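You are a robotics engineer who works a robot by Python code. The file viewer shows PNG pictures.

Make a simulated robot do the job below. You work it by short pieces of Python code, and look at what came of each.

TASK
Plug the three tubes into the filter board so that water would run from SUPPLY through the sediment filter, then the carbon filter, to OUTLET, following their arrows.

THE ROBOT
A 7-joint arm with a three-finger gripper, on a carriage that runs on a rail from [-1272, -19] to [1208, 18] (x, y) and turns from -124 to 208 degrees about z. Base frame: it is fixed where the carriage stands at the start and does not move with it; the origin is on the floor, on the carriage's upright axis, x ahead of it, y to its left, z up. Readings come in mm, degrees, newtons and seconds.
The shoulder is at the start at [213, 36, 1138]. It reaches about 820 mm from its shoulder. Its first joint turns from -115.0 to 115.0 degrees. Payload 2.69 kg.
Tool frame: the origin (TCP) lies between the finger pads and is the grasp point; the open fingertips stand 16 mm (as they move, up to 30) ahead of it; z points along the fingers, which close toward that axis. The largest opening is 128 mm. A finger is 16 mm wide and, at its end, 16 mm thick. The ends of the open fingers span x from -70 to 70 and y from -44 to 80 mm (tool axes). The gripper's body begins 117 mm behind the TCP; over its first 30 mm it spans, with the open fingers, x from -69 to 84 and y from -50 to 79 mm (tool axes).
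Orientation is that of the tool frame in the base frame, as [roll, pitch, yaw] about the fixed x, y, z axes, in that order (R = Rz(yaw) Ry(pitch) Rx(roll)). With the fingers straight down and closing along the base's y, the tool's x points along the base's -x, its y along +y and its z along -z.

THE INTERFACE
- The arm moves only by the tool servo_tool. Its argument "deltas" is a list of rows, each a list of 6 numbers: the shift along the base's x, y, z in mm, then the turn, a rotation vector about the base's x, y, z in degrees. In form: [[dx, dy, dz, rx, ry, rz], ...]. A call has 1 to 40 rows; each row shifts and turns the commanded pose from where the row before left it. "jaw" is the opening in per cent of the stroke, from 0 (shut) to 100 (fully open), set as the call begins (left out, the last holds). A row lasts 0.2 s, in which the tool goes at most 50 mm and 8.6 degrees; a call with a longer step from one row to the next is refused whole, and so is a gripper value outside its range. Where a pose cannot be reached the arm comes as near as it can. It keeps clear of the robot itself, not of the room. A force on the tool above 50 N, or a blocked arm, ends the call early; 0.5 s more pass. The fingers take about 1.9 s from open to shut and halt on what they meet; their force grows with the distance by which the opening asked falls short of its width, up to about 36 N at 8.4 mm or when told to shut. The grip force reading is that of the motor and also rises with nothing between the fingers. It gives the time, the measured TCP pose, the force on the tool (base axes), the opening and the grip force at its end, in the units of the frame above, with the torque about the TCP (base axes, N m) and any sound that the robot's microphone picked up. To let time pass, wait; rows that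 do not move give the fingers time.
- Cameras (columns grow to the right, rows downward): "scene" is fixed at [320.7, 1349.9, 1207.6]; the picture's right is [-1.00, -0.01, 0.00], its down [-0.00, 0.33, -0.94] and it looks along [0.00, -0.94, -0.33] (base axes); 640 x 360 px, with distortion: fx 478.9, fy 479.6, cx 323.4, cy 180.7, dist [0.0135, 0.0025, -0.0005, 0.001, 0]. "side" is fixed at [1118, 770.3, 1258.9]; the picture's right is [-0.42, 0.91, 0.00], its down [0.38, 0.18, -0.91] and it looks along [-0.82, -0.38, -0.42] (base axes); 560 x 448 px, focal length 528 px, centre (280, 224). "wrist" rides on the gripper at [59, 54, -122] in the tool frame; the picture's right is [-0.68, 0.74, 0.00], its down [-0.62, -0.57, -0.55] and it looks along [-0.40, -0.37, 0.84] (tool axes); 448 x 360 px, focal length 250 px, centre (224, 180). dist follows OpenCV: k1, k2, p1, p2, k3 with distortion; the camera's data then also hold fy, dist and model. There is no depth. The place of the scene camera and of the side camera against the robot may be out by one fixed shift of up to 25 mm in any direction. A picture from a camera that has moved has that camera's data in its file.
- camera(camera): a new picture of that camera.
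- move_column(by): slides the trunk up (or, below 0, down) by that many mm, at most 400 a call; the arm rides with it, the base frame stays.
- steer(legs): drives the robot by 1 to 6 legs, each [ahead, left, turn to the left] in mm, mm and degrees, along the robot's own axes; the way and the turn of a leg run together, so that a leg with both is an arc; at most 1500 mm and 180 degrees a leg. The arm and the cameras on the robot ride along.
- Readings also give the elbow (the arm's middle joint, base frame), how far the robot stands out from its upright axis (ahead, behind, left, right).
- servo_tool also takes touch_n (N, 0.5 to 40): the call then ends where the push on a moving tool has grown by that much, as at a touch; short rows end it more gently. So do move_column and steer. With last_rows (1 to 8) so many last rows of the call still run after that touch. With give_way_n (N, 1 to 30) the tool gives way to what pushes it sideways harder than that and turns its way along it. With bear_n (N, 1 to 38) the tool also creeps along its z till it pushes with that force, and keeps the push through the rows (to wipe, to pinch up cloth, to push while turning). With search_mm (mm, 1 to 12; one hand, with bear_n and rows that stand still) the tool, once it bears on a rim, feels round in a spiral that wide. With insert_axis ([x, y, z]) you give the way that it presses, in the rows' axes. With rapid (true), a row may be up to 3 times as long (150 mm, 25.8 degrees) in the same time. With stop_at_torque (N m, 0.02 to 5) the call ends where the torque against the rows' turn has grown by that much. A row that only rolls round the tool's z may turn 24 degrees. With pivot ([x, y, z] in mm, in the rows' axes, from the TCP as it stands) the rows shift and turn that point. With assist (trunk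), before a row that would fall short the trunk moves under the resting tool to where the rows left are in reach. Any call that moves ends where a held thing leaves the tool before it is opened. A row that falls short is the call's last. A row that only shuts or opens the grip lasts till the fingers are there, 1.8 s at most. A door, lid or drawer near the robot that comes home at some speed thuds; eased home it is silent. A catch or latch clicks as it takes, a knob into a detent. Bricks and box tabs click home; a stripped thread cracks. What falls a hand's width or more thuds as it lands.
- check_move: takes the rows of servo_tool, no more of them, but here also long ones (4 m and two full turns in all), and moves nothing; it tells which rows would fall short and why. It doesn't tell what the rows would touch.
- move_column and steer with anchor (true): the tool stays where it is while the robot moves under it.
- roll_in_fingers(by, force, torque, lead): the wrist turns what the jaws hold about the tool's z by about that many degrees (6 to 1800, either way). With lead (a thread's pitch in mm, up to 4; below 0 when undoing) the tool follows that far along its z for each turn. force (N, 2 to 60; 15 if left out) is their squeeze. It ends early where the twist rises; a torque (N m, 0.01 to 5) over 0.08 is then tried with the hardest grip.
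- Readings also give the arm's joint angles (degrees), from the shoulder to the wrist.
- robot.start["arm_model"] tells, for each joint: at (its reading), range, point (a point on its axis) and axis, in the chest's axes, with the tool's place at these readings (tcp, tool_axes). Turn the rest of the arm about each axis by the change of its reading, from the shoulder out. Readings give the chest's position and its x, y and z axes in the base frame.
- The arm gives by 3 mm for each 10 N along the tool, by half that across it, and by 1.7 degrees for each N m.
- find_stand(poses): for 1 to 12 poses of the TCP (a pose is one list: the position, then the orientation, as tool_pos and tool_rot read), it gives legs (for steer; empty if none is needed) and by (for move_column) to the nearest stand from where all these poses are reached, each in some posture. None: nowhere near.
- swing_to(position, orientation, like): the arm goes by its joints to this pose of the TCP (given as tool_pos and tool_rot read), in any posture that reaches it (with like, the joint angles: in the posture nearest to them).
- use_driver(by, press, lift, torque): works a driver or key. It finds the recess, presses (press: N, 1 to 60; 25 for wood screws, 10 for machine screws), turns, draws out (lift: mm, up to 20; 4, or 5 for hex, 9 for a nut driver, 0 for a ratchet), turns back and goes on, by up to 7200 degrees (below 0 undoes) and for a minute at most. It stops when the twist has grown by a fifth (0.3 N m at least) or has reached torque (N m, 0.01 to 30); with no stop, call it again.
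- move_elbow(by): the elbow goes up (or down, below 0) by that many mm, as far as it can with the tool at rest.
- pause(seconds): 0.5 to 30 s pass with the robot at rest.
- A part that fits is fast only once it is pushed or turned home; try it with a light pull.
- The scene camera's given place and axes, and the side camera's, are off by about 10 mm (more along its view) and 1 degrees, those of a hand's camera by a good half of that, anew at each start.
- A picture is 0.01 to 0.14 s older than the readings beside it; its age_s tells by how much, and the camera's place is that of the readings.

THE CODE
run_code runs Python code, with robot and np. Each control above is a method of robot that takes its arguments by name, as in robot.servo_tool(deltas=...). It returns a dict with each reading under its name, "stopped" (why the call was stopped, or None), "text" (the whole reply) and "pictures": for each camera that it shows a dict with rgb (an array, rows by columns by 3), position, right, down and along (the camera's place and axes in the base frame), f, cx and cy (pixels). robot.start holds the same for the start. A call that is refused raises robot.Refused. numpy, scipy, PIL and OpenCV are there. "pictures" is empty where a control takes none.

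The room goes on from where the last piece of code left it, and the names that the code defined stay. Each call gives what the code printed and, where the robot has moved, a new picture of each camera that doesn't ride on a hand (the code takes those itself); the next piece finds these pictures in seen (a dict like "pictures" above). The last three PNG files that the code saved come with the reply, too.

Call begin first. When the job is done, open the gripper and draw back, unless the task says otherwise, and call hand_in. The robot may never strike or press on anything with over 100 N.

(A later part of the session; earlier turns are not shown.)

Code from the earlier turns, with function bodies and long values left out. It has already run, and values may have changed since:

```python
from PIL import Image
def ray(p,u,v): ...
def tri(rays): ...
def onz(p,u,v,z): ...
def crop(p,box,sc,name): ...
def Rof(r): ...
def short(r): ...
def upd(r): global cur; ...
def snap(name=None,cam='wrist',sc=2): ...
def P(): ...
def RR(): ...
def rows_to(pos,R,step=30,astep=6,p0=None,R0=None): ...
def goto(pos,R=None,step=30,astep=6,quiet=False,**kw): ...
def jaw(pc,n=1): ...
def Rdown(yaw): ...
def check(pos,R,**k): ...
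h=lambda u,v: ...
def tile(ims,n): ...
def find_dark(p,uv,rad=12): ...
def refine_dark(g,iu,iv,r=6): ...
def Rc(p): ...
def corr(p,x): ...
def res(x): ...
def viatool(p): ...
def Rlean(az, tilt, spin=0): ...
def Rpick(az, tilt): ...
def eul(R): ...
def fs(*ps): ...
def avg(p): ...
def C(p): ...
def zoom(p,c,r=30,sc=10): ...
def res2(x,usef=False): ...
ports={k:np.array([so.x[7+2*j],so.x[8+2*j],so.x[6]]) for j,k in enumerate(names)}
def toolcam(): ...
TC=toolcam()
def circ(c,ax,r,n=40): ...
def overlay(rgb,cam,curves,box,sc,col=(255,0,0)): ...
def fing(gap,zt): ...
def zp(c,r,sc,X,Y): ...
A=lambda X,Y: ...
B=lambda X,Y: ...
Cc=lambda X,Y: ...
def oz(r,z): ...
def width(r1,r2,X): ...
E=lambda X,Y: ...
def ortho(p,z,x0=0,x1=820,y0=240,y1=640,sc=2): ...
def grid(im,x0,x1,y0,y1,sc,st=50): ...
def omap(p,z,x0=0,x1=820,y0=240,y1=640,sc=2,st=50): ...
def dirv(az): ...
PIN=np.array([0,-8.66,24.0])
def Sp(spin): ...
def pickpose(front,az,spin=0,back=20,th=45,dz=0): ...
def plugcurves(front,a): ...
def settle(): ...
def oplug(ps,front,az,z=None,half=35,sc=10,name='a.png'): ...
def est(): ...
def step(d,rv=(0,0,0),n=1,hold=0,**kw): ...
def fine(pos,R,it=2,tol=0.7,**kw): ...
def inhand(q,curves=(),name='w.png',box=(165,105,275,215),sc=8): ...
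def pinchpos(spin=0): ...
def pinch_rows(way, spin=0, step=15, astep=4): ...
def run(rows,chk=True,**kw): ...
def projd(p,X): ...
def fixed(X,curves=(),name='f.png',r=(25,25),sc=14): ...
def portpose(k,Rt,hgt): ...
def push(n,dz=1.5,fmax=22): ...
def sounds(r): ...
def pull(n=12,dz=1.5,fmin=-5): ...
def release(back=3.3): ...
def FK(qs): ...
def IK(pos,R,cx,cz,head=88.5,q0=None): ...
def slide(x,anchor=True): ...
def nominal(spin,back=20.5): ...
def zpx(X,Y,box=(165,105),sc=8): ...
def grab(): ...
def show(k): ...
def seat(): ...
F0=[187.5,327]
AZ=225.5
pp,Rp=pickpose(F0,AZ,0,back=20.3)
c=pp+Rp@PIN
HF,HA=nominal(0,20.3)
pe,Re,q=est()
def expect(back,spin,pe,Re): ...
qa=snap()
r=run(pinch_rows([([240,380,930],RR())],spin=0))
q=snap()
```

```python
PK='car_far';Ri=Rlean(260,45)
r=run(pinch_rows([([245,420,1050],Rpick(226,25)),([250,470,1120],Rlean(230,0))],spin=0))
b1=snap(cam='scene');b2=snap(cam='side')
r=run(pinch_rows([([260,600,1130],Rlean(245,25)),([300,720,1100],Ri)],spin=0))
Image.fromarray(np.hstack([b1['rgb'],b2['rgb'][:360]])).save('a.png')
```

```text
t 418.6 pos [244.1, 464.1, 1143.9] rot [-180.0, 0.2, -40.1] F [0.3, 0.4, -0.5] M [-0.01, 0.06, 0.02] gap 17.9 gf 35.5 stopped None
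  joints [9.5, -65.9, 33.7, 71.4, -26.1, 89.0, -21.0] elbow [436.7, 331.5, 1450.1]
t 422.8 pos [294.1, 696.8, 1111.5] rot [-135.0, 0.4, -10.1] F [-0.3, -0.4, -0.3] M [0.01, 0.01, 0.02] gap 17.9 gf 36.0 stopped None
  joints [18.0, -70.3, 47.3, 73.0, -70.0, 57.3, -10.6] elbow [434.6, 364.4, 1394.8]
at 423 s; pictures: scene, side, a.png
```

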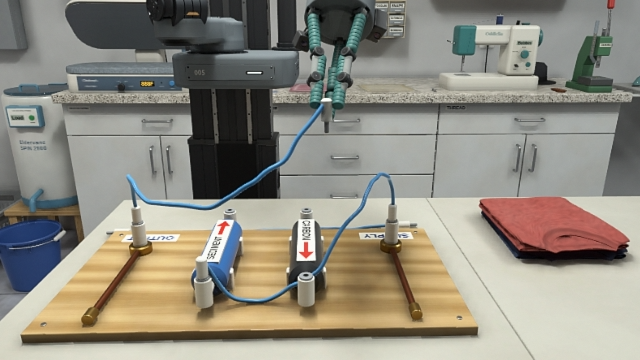

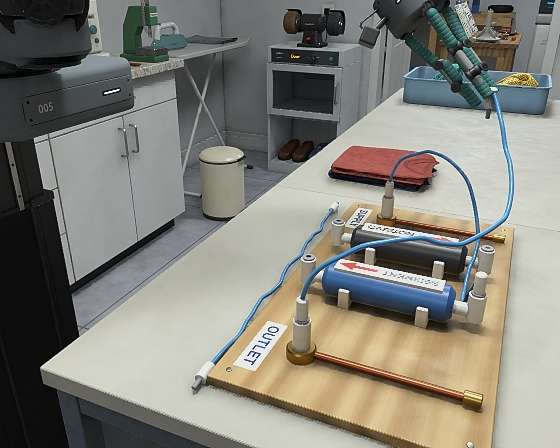

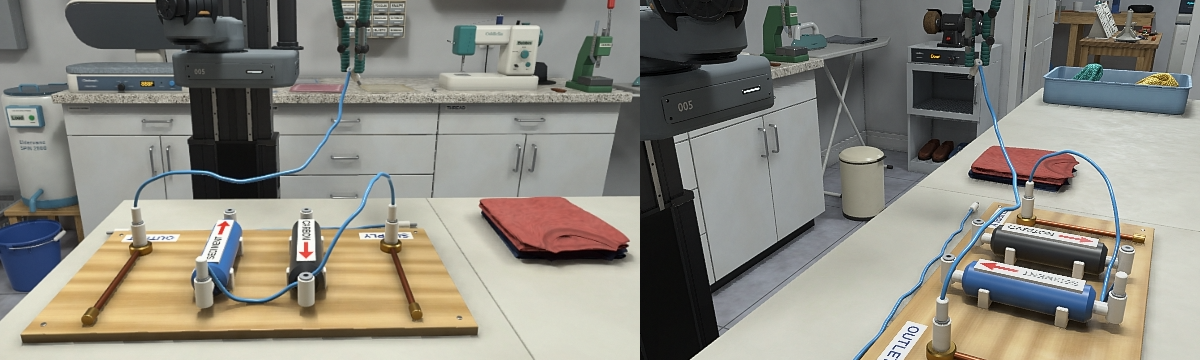

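```python
r=run(pinch_rows([([315,735,1000],Ri)],spin=0,step=10))
b1=snap(cam='scene');b2=snap(cam='side')
r=run(pinch_rows([(ports[PK]+[0,0,65],Ri)],spin=0,step=10),touch_n=6)
Image.fromarray(np.hstack([b1['rgb'],b2['rgb'][:360]])).save('a.png');show(PK)
```

```text
t 427.4 pos [313.5, 711.5, 1009.8] rot [-134.9, -0.4, -10.0] F [0.3, 1.0, 0.0] M [0.02, 0.01, 0.0] gap 17.9 gf 35.9 stopped None
  joints [23.4, -73.6, 60.9, 71.2, -78.0, 49.1, 4.5] elbow [424.5, 388.3, 1338.9]
t 430.6 pos [321.2, 733.3, 946.7] rot [-135.0, -0.4, -9.9] F [0.1, 0.0, -1.1] M [0.01, -0.01, -0.02] gap 17.9 gf 35.9 stopped None
  joints [22.6, -70.0, 71.1, 64.5, -81.7, 45.3, 9.4] elbow [421.4, 406.8, 1285.2]
front rel. port [-1.39  0.83 43.21] tip [-1.28  0.82 28.21] F [0.1, 0.0, -1.1]
at 431 s; pictures: scene, side, a.png, w.png, f.png
```

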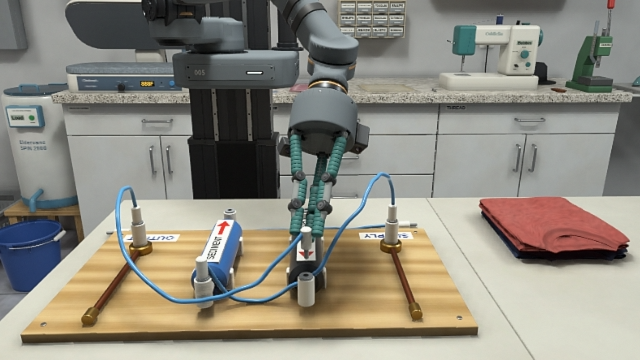

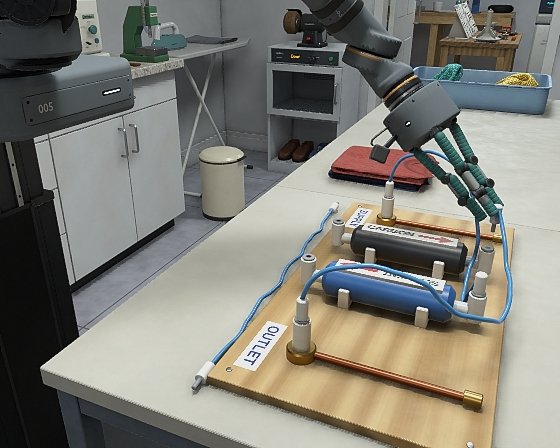

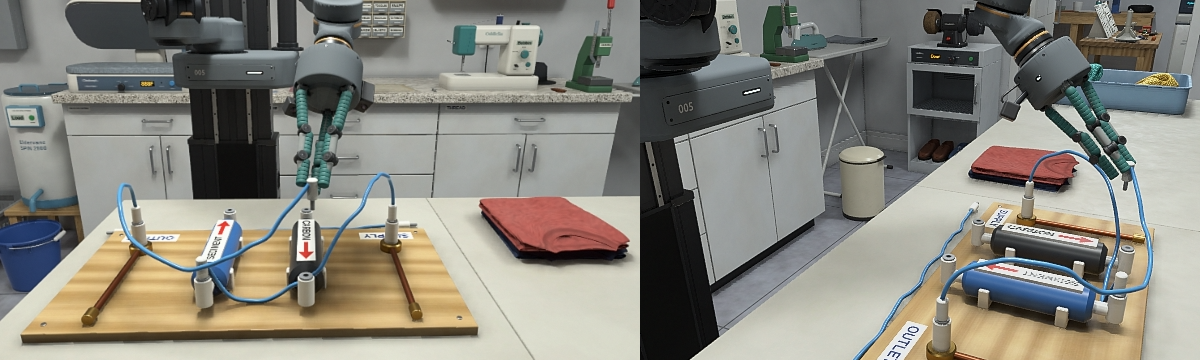

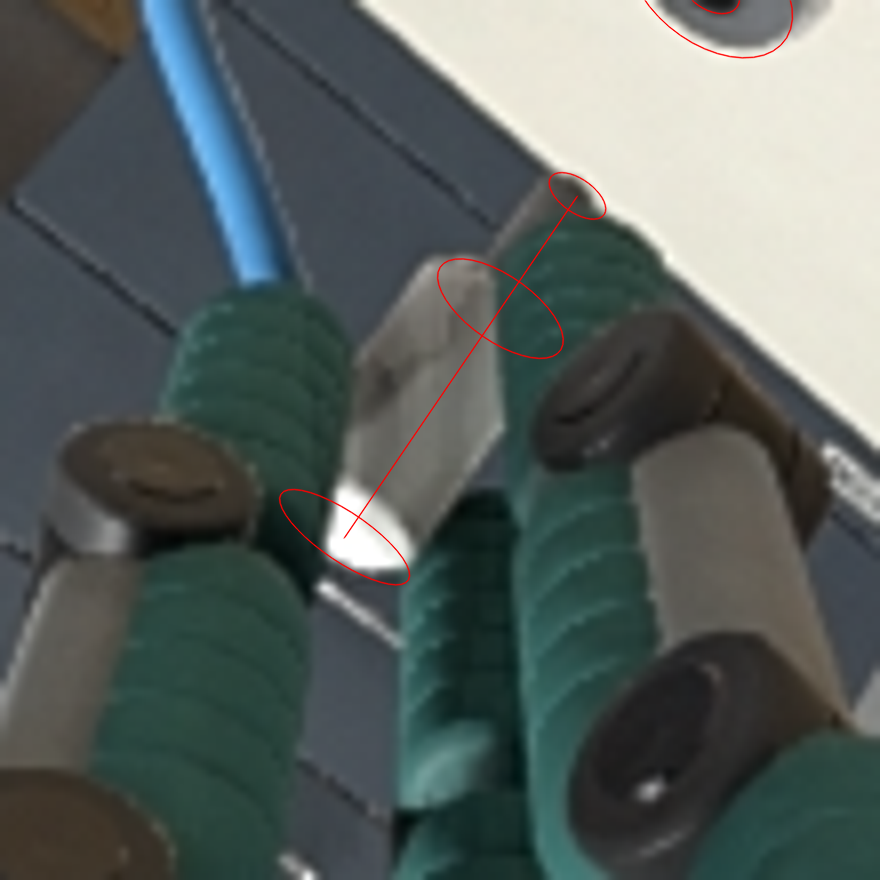

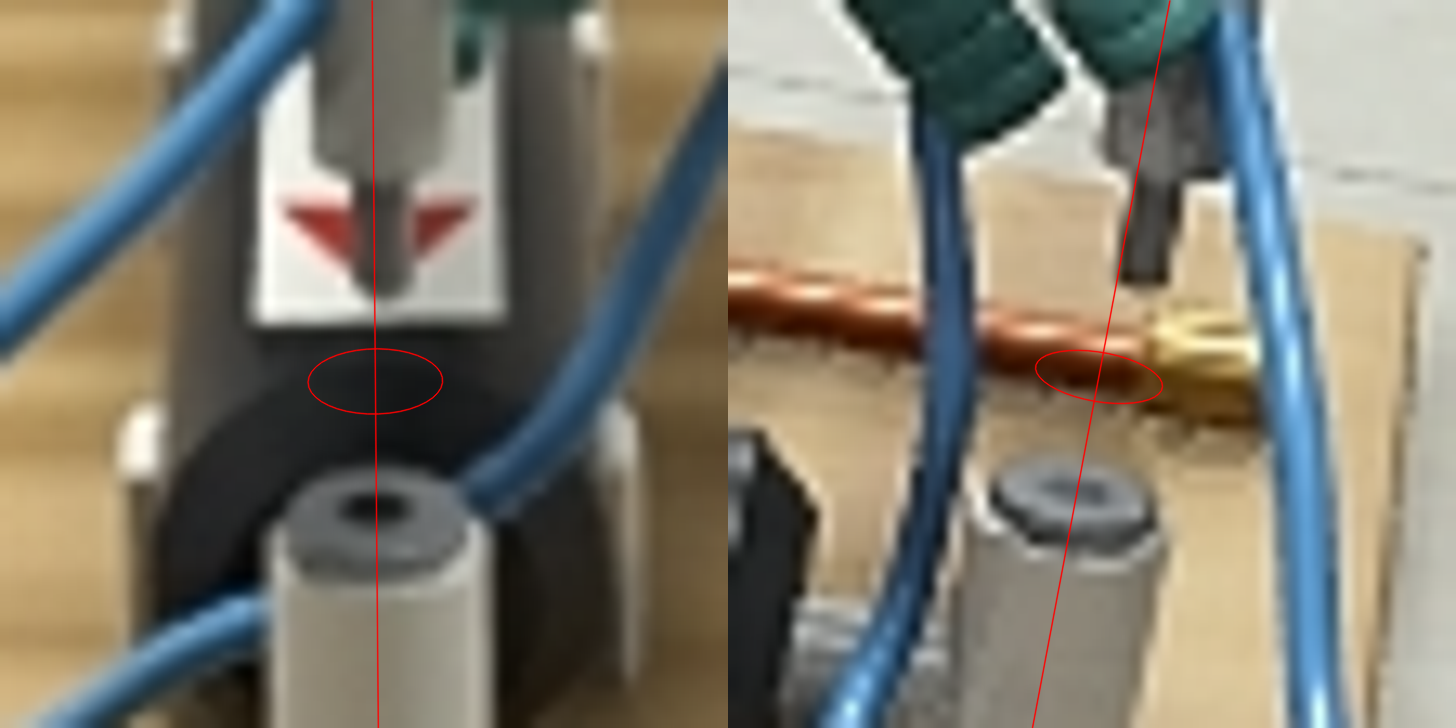

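```python
q=fine(portpose(PK,Ri,6)+[0,-1.0,0],Ri,it=1)
show(PK)
```

```text
fine err [0.42 0.54 0.92] [ 0.03  0.15 -0.04] F [0.2, -0.2, -0.5] None
front rel. port [ 0.35 -0.44 21.92] tip [ 0.31 -0.44  6.92] F [0.2, -0.2, -0.5]
at 435 s; pictures: scene, side, w.png, f.png
```

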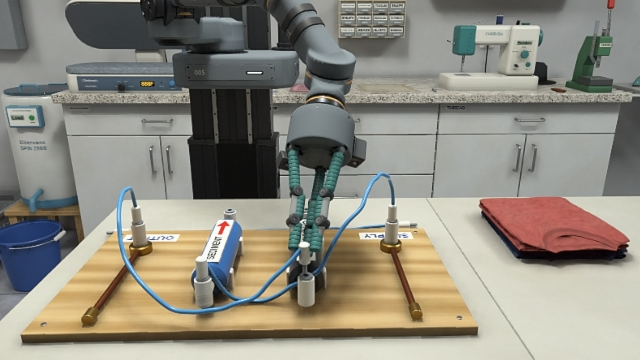

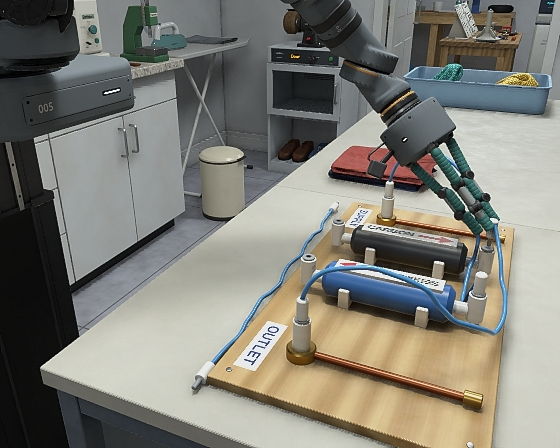

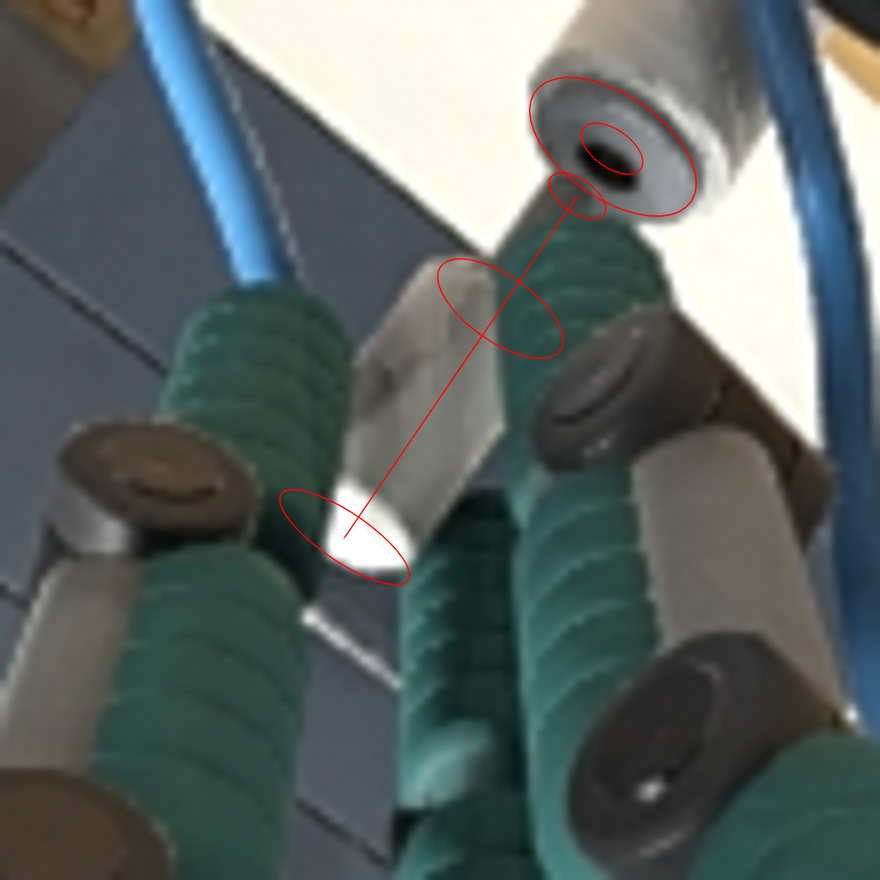

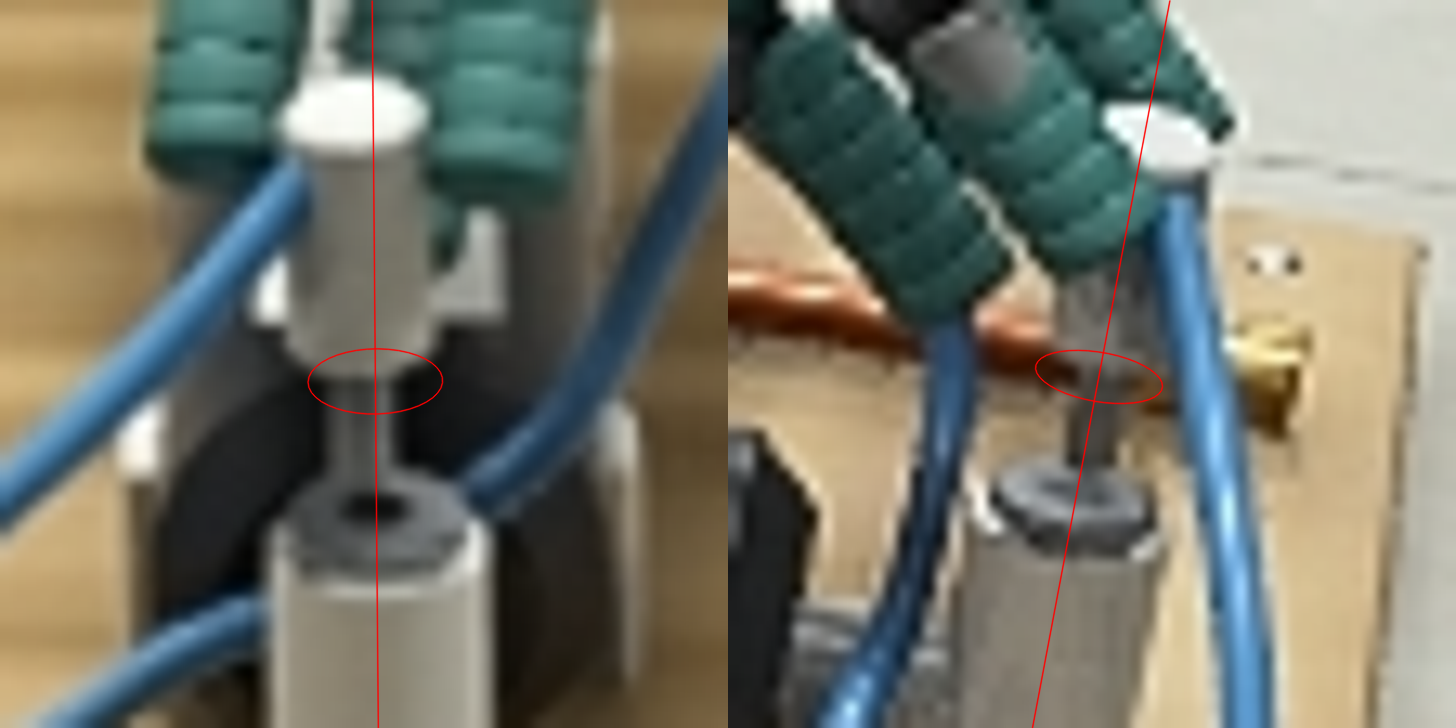

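```python
step([-1.4,-1.2,-1.5],n=2,hold=3)
show(PK)
```

```text
front rel. port [-0.6  -1.91 19.66] tip [-0.63 -1.93  4.66] F [0.9, 0.0, -0.3]
at 438 s; pictures: scene, side, w.png, f.png
```

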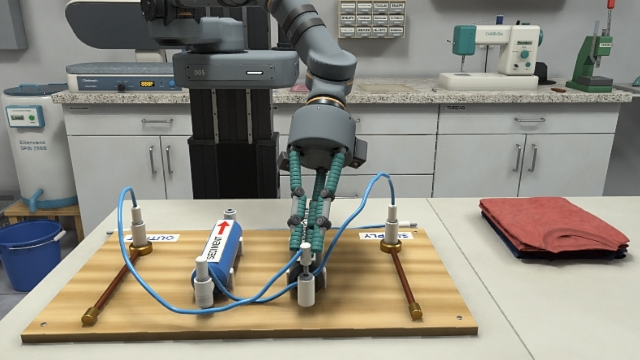

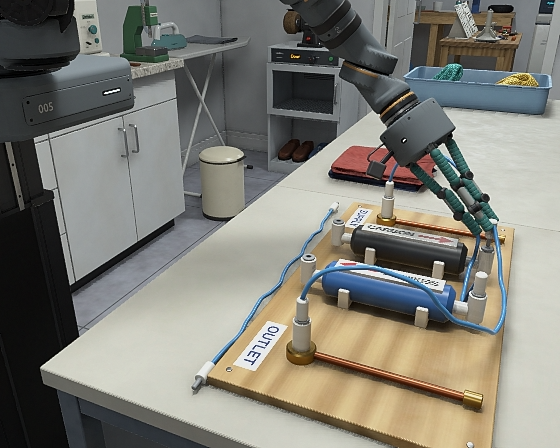

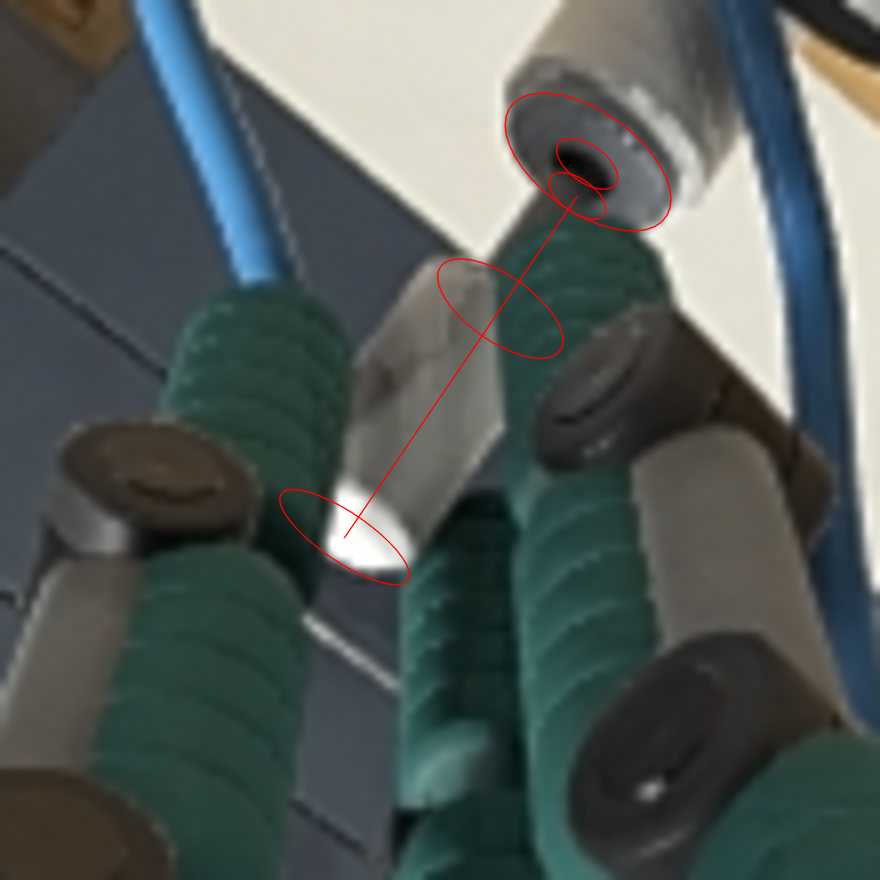

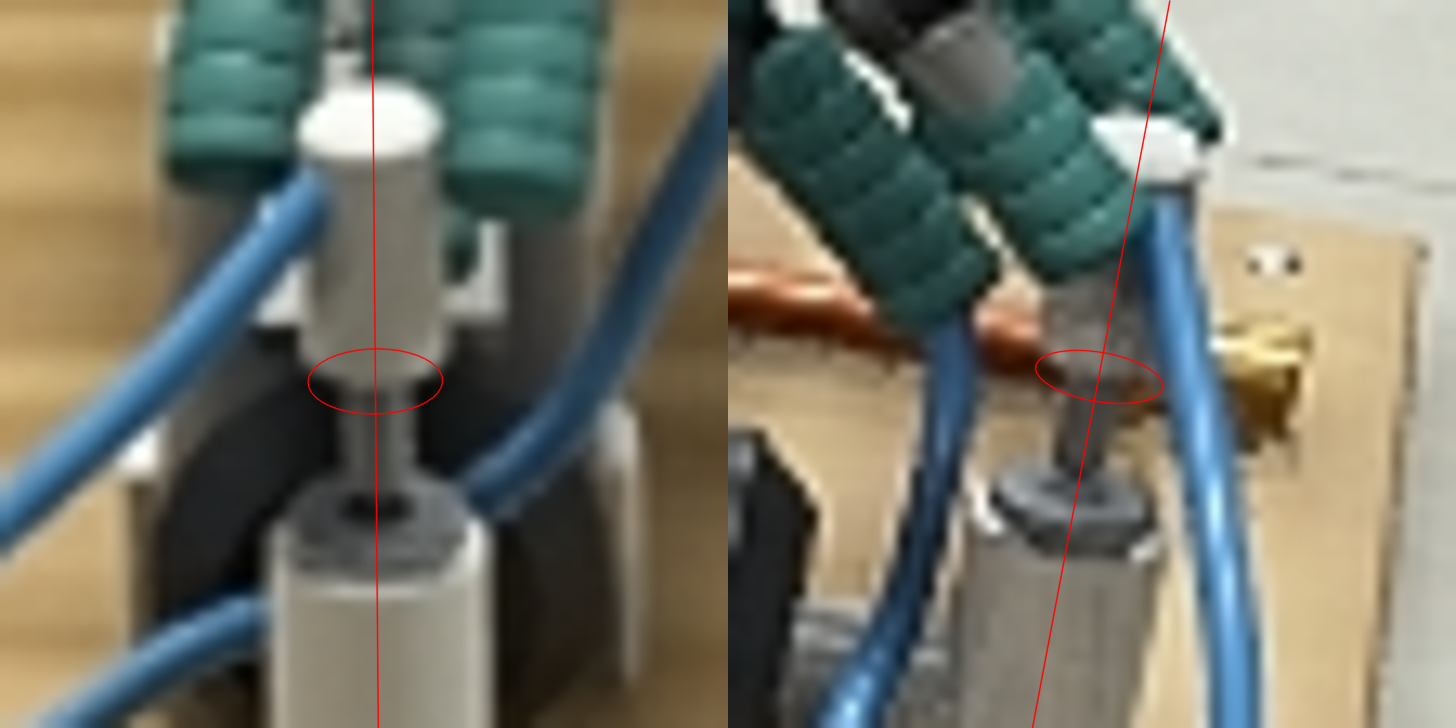

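```python
step([0,0.4,-0.5],hold=1)
print(seat());show(PK)
```

```text
t 443.0 pos [322.4, 730.5, 915.4] rot [-135.1, -0.1, -10.2] F [1.0, -1.0, 0.0] M [-0.04, -0.04, -0.01] gap 17.9 gf 35.5 stopped stopped in row 9: the force on the tool changed by as much as was asked; the commanded pose now lies on the row's line, as far along as the tool got
0 front [-1.03 -1.44 11.44] F [1.91, -2.47, 3.17] M [-0.03, -0.12, -0.07] gap 17.9 [] None
1 front [-0.41 -1.26 10.67] F [1.9, -2.23, 3.93] M [-0.02, -0.17, -0.06] gap 17.9 [] None
2 front [-0.12 -1.95  9.84] F [1.62, -0.73, 2.82] M [0.05, -0.12, -0.06] gap 17.9 [] None
3 front [ 0.34 -1.71  7.71] F [1.77, -0.92, 3.66] M [0.07, -0.11, -0.05] gap 17.9 [] None
4 front [ 0.54 -1.48  6.94] F [2.81, -1.77, 5.15] M [0.02, -0.16, -0.08] gap 17.9 [] None
0 front [-0.33 -2.34  5.4 ] F [2.14, -1.03, 7.58] M [0.15, -0.14, -0.05] gap 17.9 [] None
1 front [-0.36 -2.38  5.12] F [2.21, -0.72, 8.41] M [0.22, -0.15, -0.04] gap 17.9 [] None
2 front [-0.25 -2.07  5.1 ] F [2.55, -0.66, 9.3] M [0.21, -0.19, -0.04] gap 17.9 [] None
3 front [ 0.6  -2.05  5.08] F [2.79, -1.03, 12.13] M [0.24, -0.2, -0.08] gap 17.9 [] None
4 front [ 0.06 -1.24  0.23] F [2.7, -0.82, 10.13] M [0.21, -0.15, -0.06] gap 17.9 ['heard: snap'] None
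0 front [-0.42 -1.82  0.51] F [2.76, -1.39, 10.45] M [0.2, -0.15, -0.07] gap 17.9 [] None
1 front [-0.3  -0.96  1.26] F [2.47, -1.1, 11.5] M [0.23, -0.14, -0.07] gap 17.9 [] None
2 front [-0.67 -1.47  0.47] F [2.4, -1.32, 13.33] M [0.28, -0.2, -0.04] gap 17.9 [] None
up 0 front [-0.72 -1.45  0.43] F [1.94, -1.1, 11.3] gap 17.9 [] None
up 1 front [-0.37 -1.45  0.03] F [1.76, -0.75, 9.8] gap 17.9 [] None
up 2 front [-0.42 -1.58  0.53] F [1.5, -0.26, 8.4] gap 17.9 [] None
up 3 front [-0.31 -1.38  0.62] F [1.15, -1.79, 6.69] gap 17.9 [] None
up 4 front [-0.3  -1.34  0.67] F [0.89, 0.01, 3.19] gap 17.9 [] None
up 5 front [-1.02 -1.17  0.63] F [-0.02, 0.67, 2.32] gap 17.9 [] None
up 6 front [-1.04 -2.23  0.52] F [-0.18, 0.27, -1.52] gap 17.9 [] None
up 7 front [-0.34 -1.67  0.38] F [-0.04, -0.7, -7.18] gap 17.9 [] None
True
front rel. port [-0.34 -1.68  0.37] tip [ -0.44  -1.82 -14.62] F [-0.6, -1.0, -7.5]
at 462 s; pictures: scene, side, w.png, f.png
```

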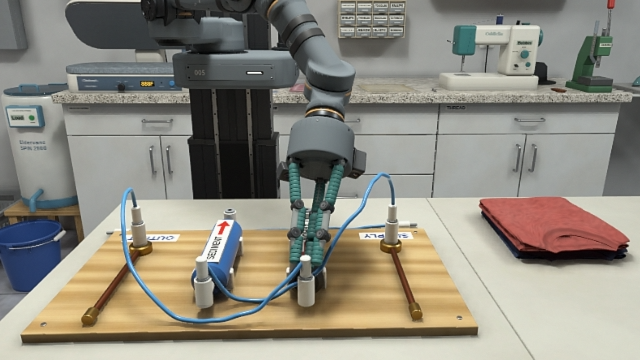

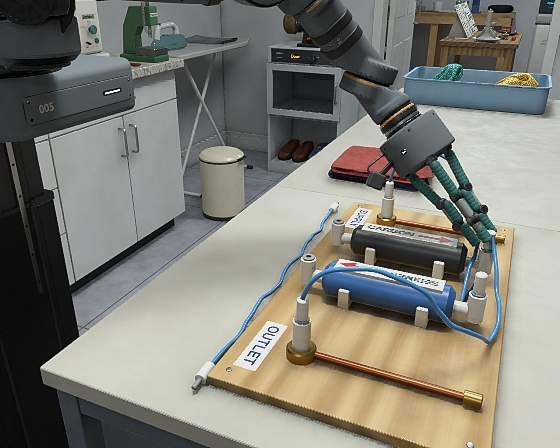

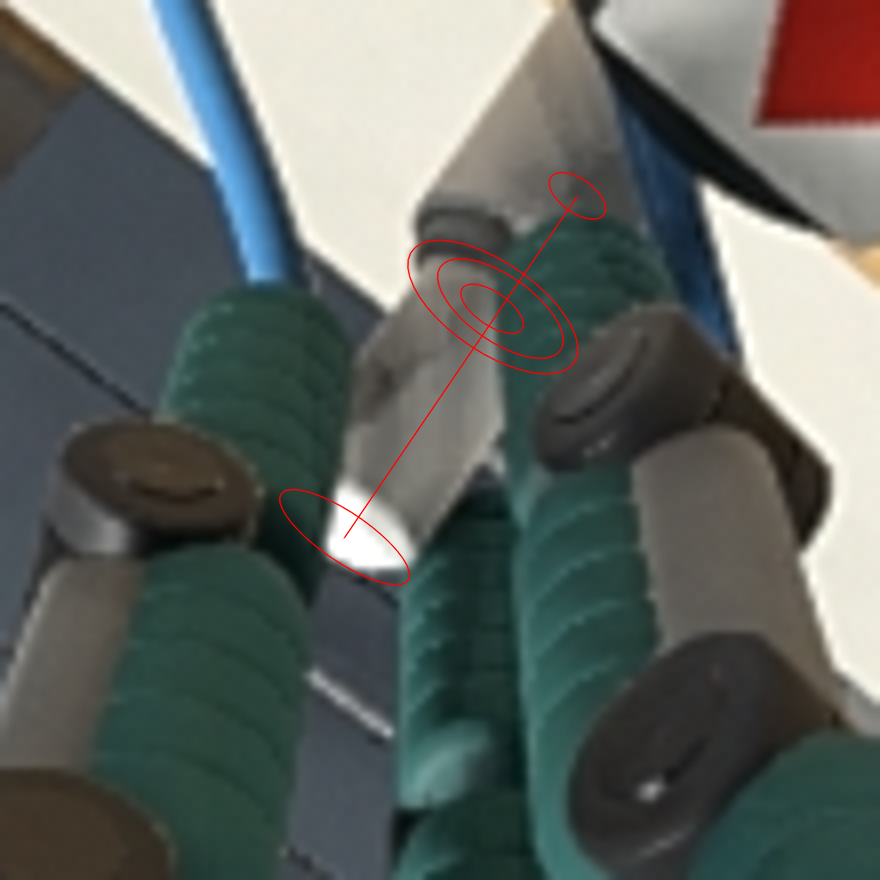

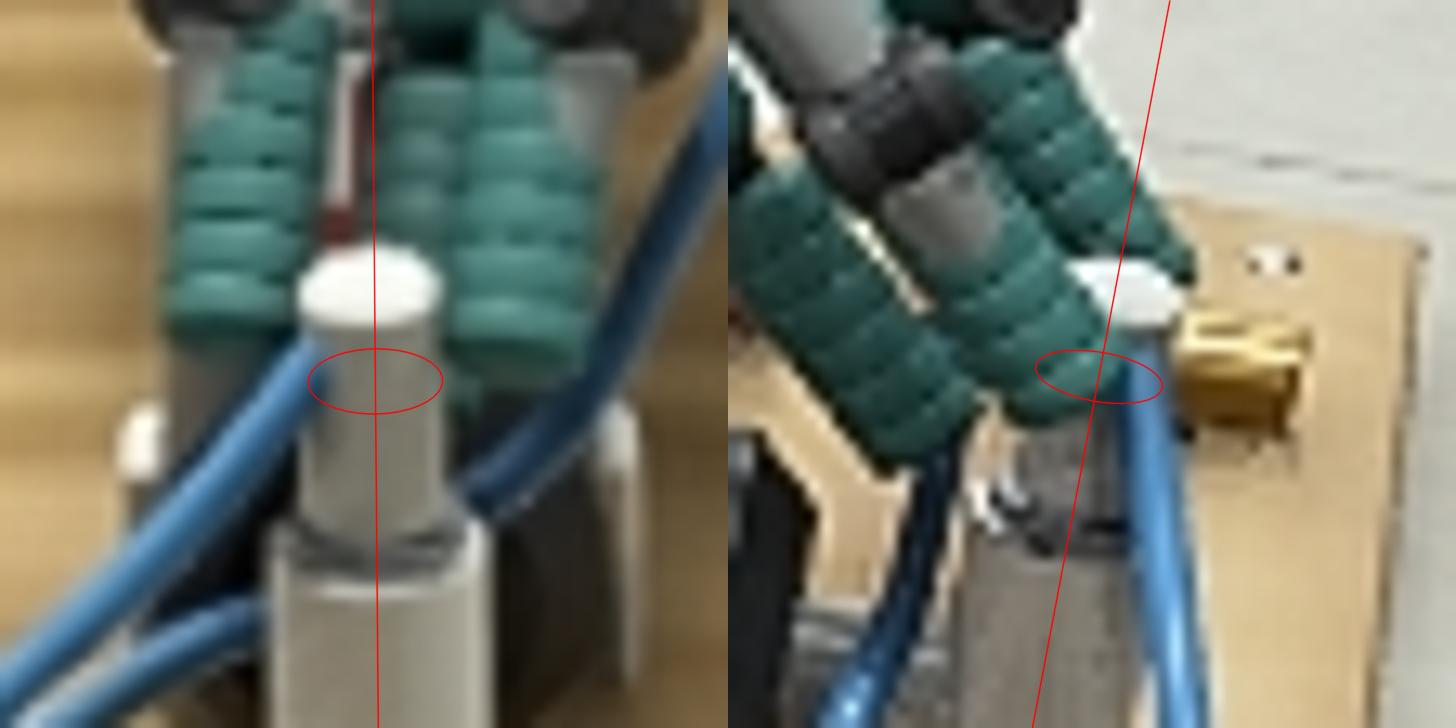

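```python
release(2.5)
step([0,0,90],n=4)
r=run(pinch_rows([([340,580,1080],Rlean(260,10)),([480,450,1050],Rdown(-60))],step=25,astep=5))
slide(640,anchor=False)
jaw(60)
goto([715,440,1000],Rdown(-60),quiet=True)
goto([715,440,880],Rdown(-60));settle();a0=snap('w')
goto([705,530,915],Rdown(-60)) if False else None
Image.fromarray(omap(C(a0),809.3,620,780,400,530,7,10)).save('a.png')
```

```text
t 465.3 pos [323.1, 730.2, 904.4] rot [-135.4, 0.3, -9.9] F [0.9, 0.2, -4.1] M [-0.13, 0.02, -0.02] gap 17.9 gf 35.8 stopped None
t 466.5 pos [322.9, 730.2, 904.5] rot [-135.3, 0.3, -9.7] F [-0.1, -1.9, 0.4] M [0.01, 0.04, 0.0] gap 30.6 gf 0.2 stopped None
t 469.1 pos [316.6, 697.3, 941.4] rot [-135.3, 0.3, -9.9] F [0.1, 1.0, -0.5] M [0.0, 0.0, 0.01] gap 30.6 gf 0.1 stopped None
t 474.3 pos [473.4, 445.7, 1072.7] rot [-179.8, -0.1, -60.1] F [0.1, -0.7, 0.5] M [0.05, 0.01, -0.02] gap 30.6 gf 0.0 stopped None
  joints [36.0, -73.5, 17.9, 116.1, -14.4, 53.6, -7.7] elbow [586.4, 292.8, 1487.3]
t 475.7 pos [550.1, 449.0, 1073.4] rot [-179.9, -0.2, -60.1] F [1.0, 0.9, 0.1] M [0.0, 0.01, -0.05] gap 30.6 gf 0.0 stopped None
[638.8, 12.9, 88.8] [35.8, -73.2, 18.1, 115.8, -14.5, 54.0, -8.0]
t 476.7 pos [549.7, 448.5, 1073.5] rot [-179.9, -0.2, -60.1] F [-0.2, -0.3, -0.5] M [-0.03, 0.05, 0.0] gap 76.8 gf 0.6 stopped None
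t 480.1 pos [715.2, 439.2, 878.8] rot [179.9, 0.1, -60.1] F [0.4, -0.3, -0.3] M [0.01, -0.03, 0.01] gap 76.8 gf 0.0 stopped None
at 481 s; pictures: scene, side, w.png, a.png
```

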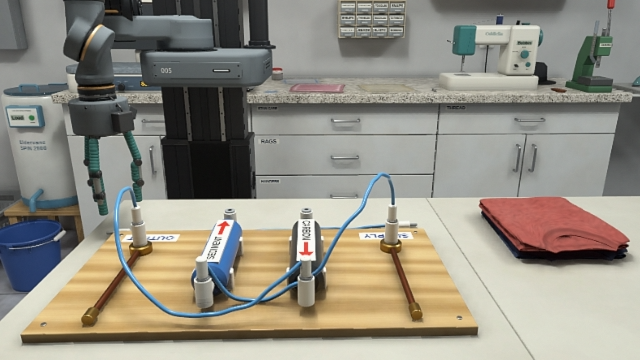

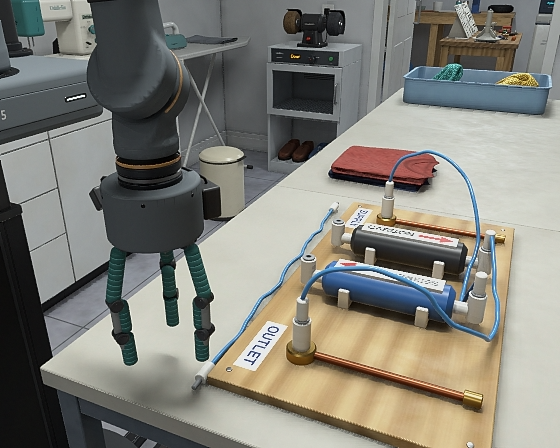

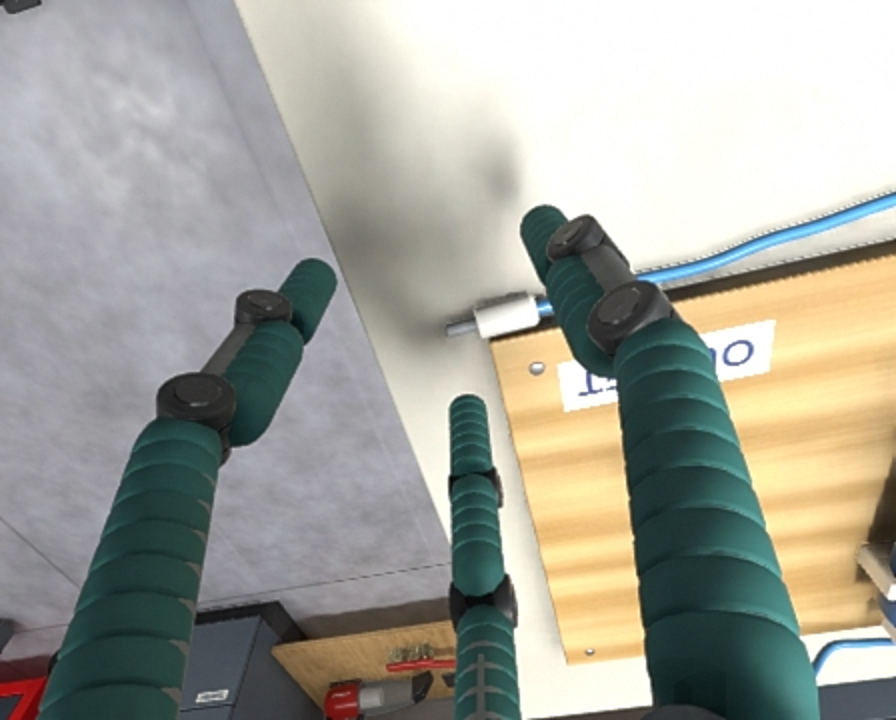

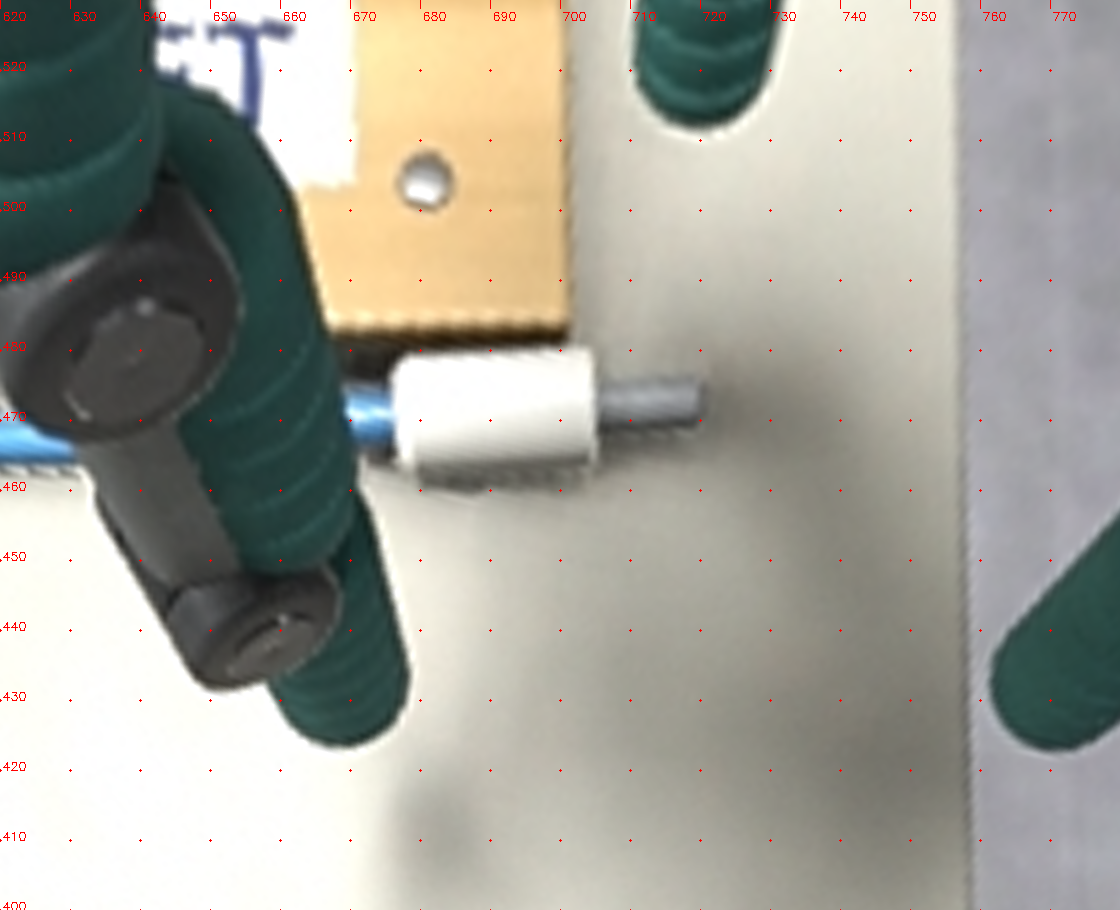

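```python
off=np.array([0,46.4,0])
q=fine(np.array([714.5,490,848])-off,Rdown(-60),it=2)
r=step([0,0,-24],n=16,touch_n=3);short(r)
step([0,0,2.5],hold=1)
r=step([0,-24,0],n=8,touch_n=5);short(r);settle();qa=snap()
Image.fromarray(omap(C(qa),809.3,620,780,400,530,7,10)).save('a.png');fixed([700,465,810],r=(45,35),sc=8)
```

```text
fine err [ 0.05  1.58 -0.58] [-0.04 -0.11  0.16] F [-0.4, 0.3, -0.5] None
t 485.9 pos [713.4, 446.0, 828.0] rot [-180.0, -0.1, -59.7] F [0.1, 0.0, -0.8] M [-0.03, 0.0, 0.0] gap 76.8 gf 0.1 stopped stopped in row 15: the force on the tool changed by as much as was asked; the commanded pose now lies on the row's line, as far along as the tool got
t 488.3 pos [713.5, 421.0, 829.2] rot [-179.9, 0.0, -59.9] F [1.6, -0.3, 0.7] M [-0.02, 0.02, 0.01] gap 76.8 gf 0.0 stopped None
at 489 s; pictures: scene, side, a.png, f.png
```

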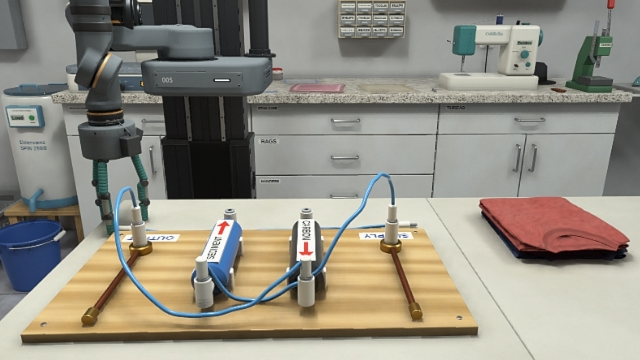

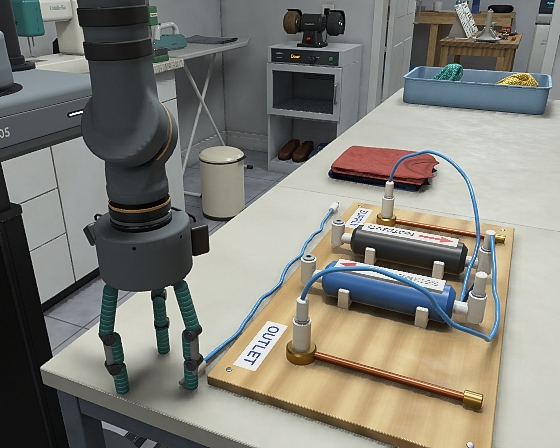

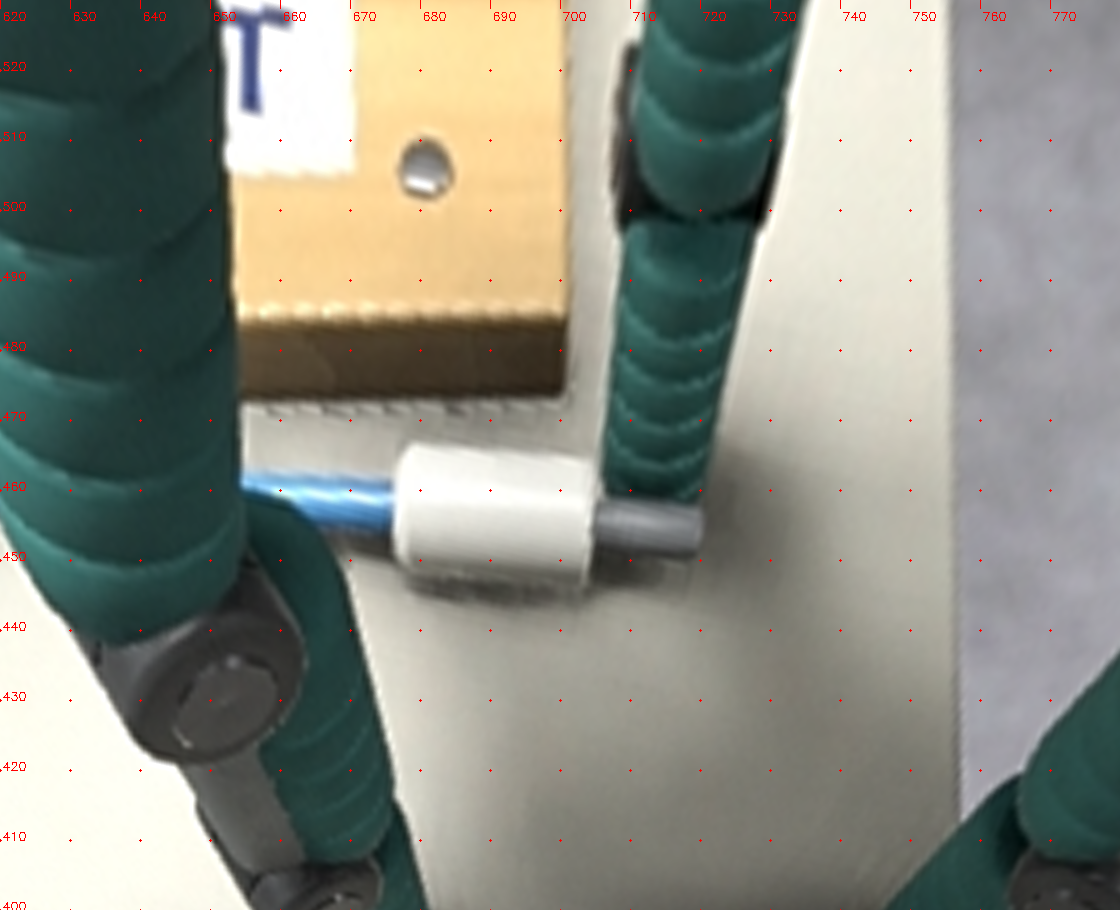

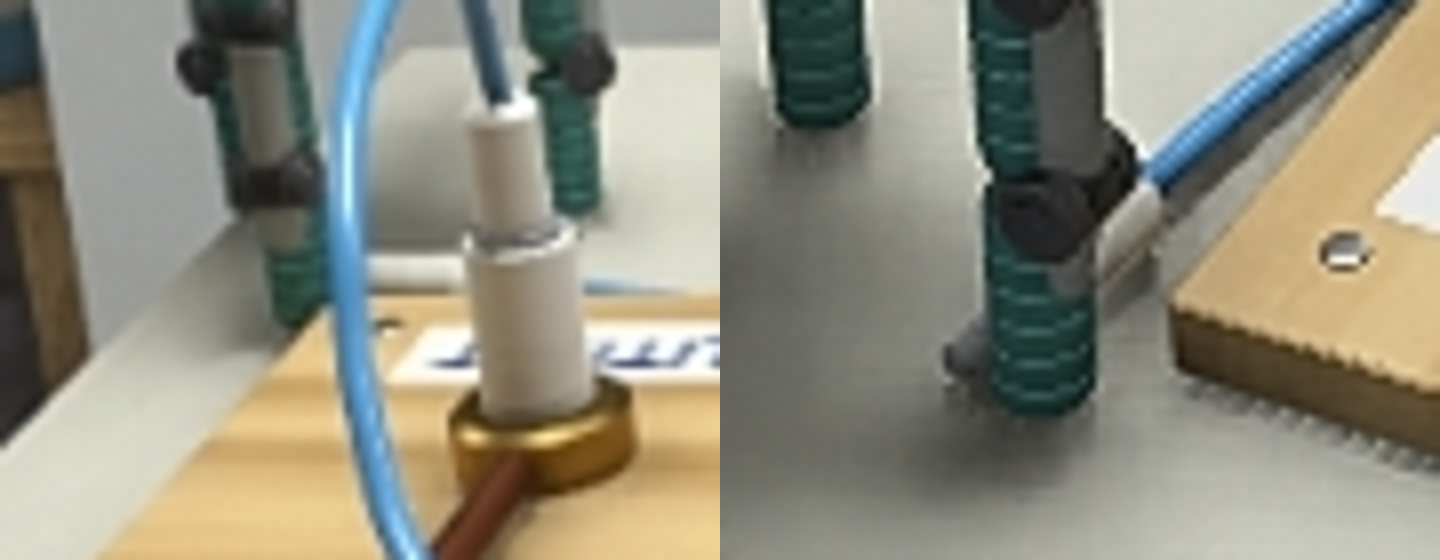

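```python
r=step([-3,-27,0],n=9,touch_n=5);short(r)
step([0,4,0],hold=1);step([0,0,60],n=4)
goto([720,445,895],Rdown(-80));settle();a1=snap('w')
Image.fromarray(omap(C(a1),809.3,620,780,380,510,7,10)).save('a.png')
```

```text
t 491.1 pos [710.8, 393.6, 829.7] rot [-179.8, 0.0, -59.8] F [-0.1, 0.0, 0.0] M [0.03, 0.02, 0.0] gap 76.8 gf 0.1 stopped None
t 494.4 pos [720.5, 445.3, 895.2] rot [180.0, 0.0, -80.0] F [0.3, 0.5, 1.1] M [0.03, 0.01, 0.0] gap 76.8 gf 0.1 stopped None
at 495 s; pictures: scene, side, w.png, a.png
```

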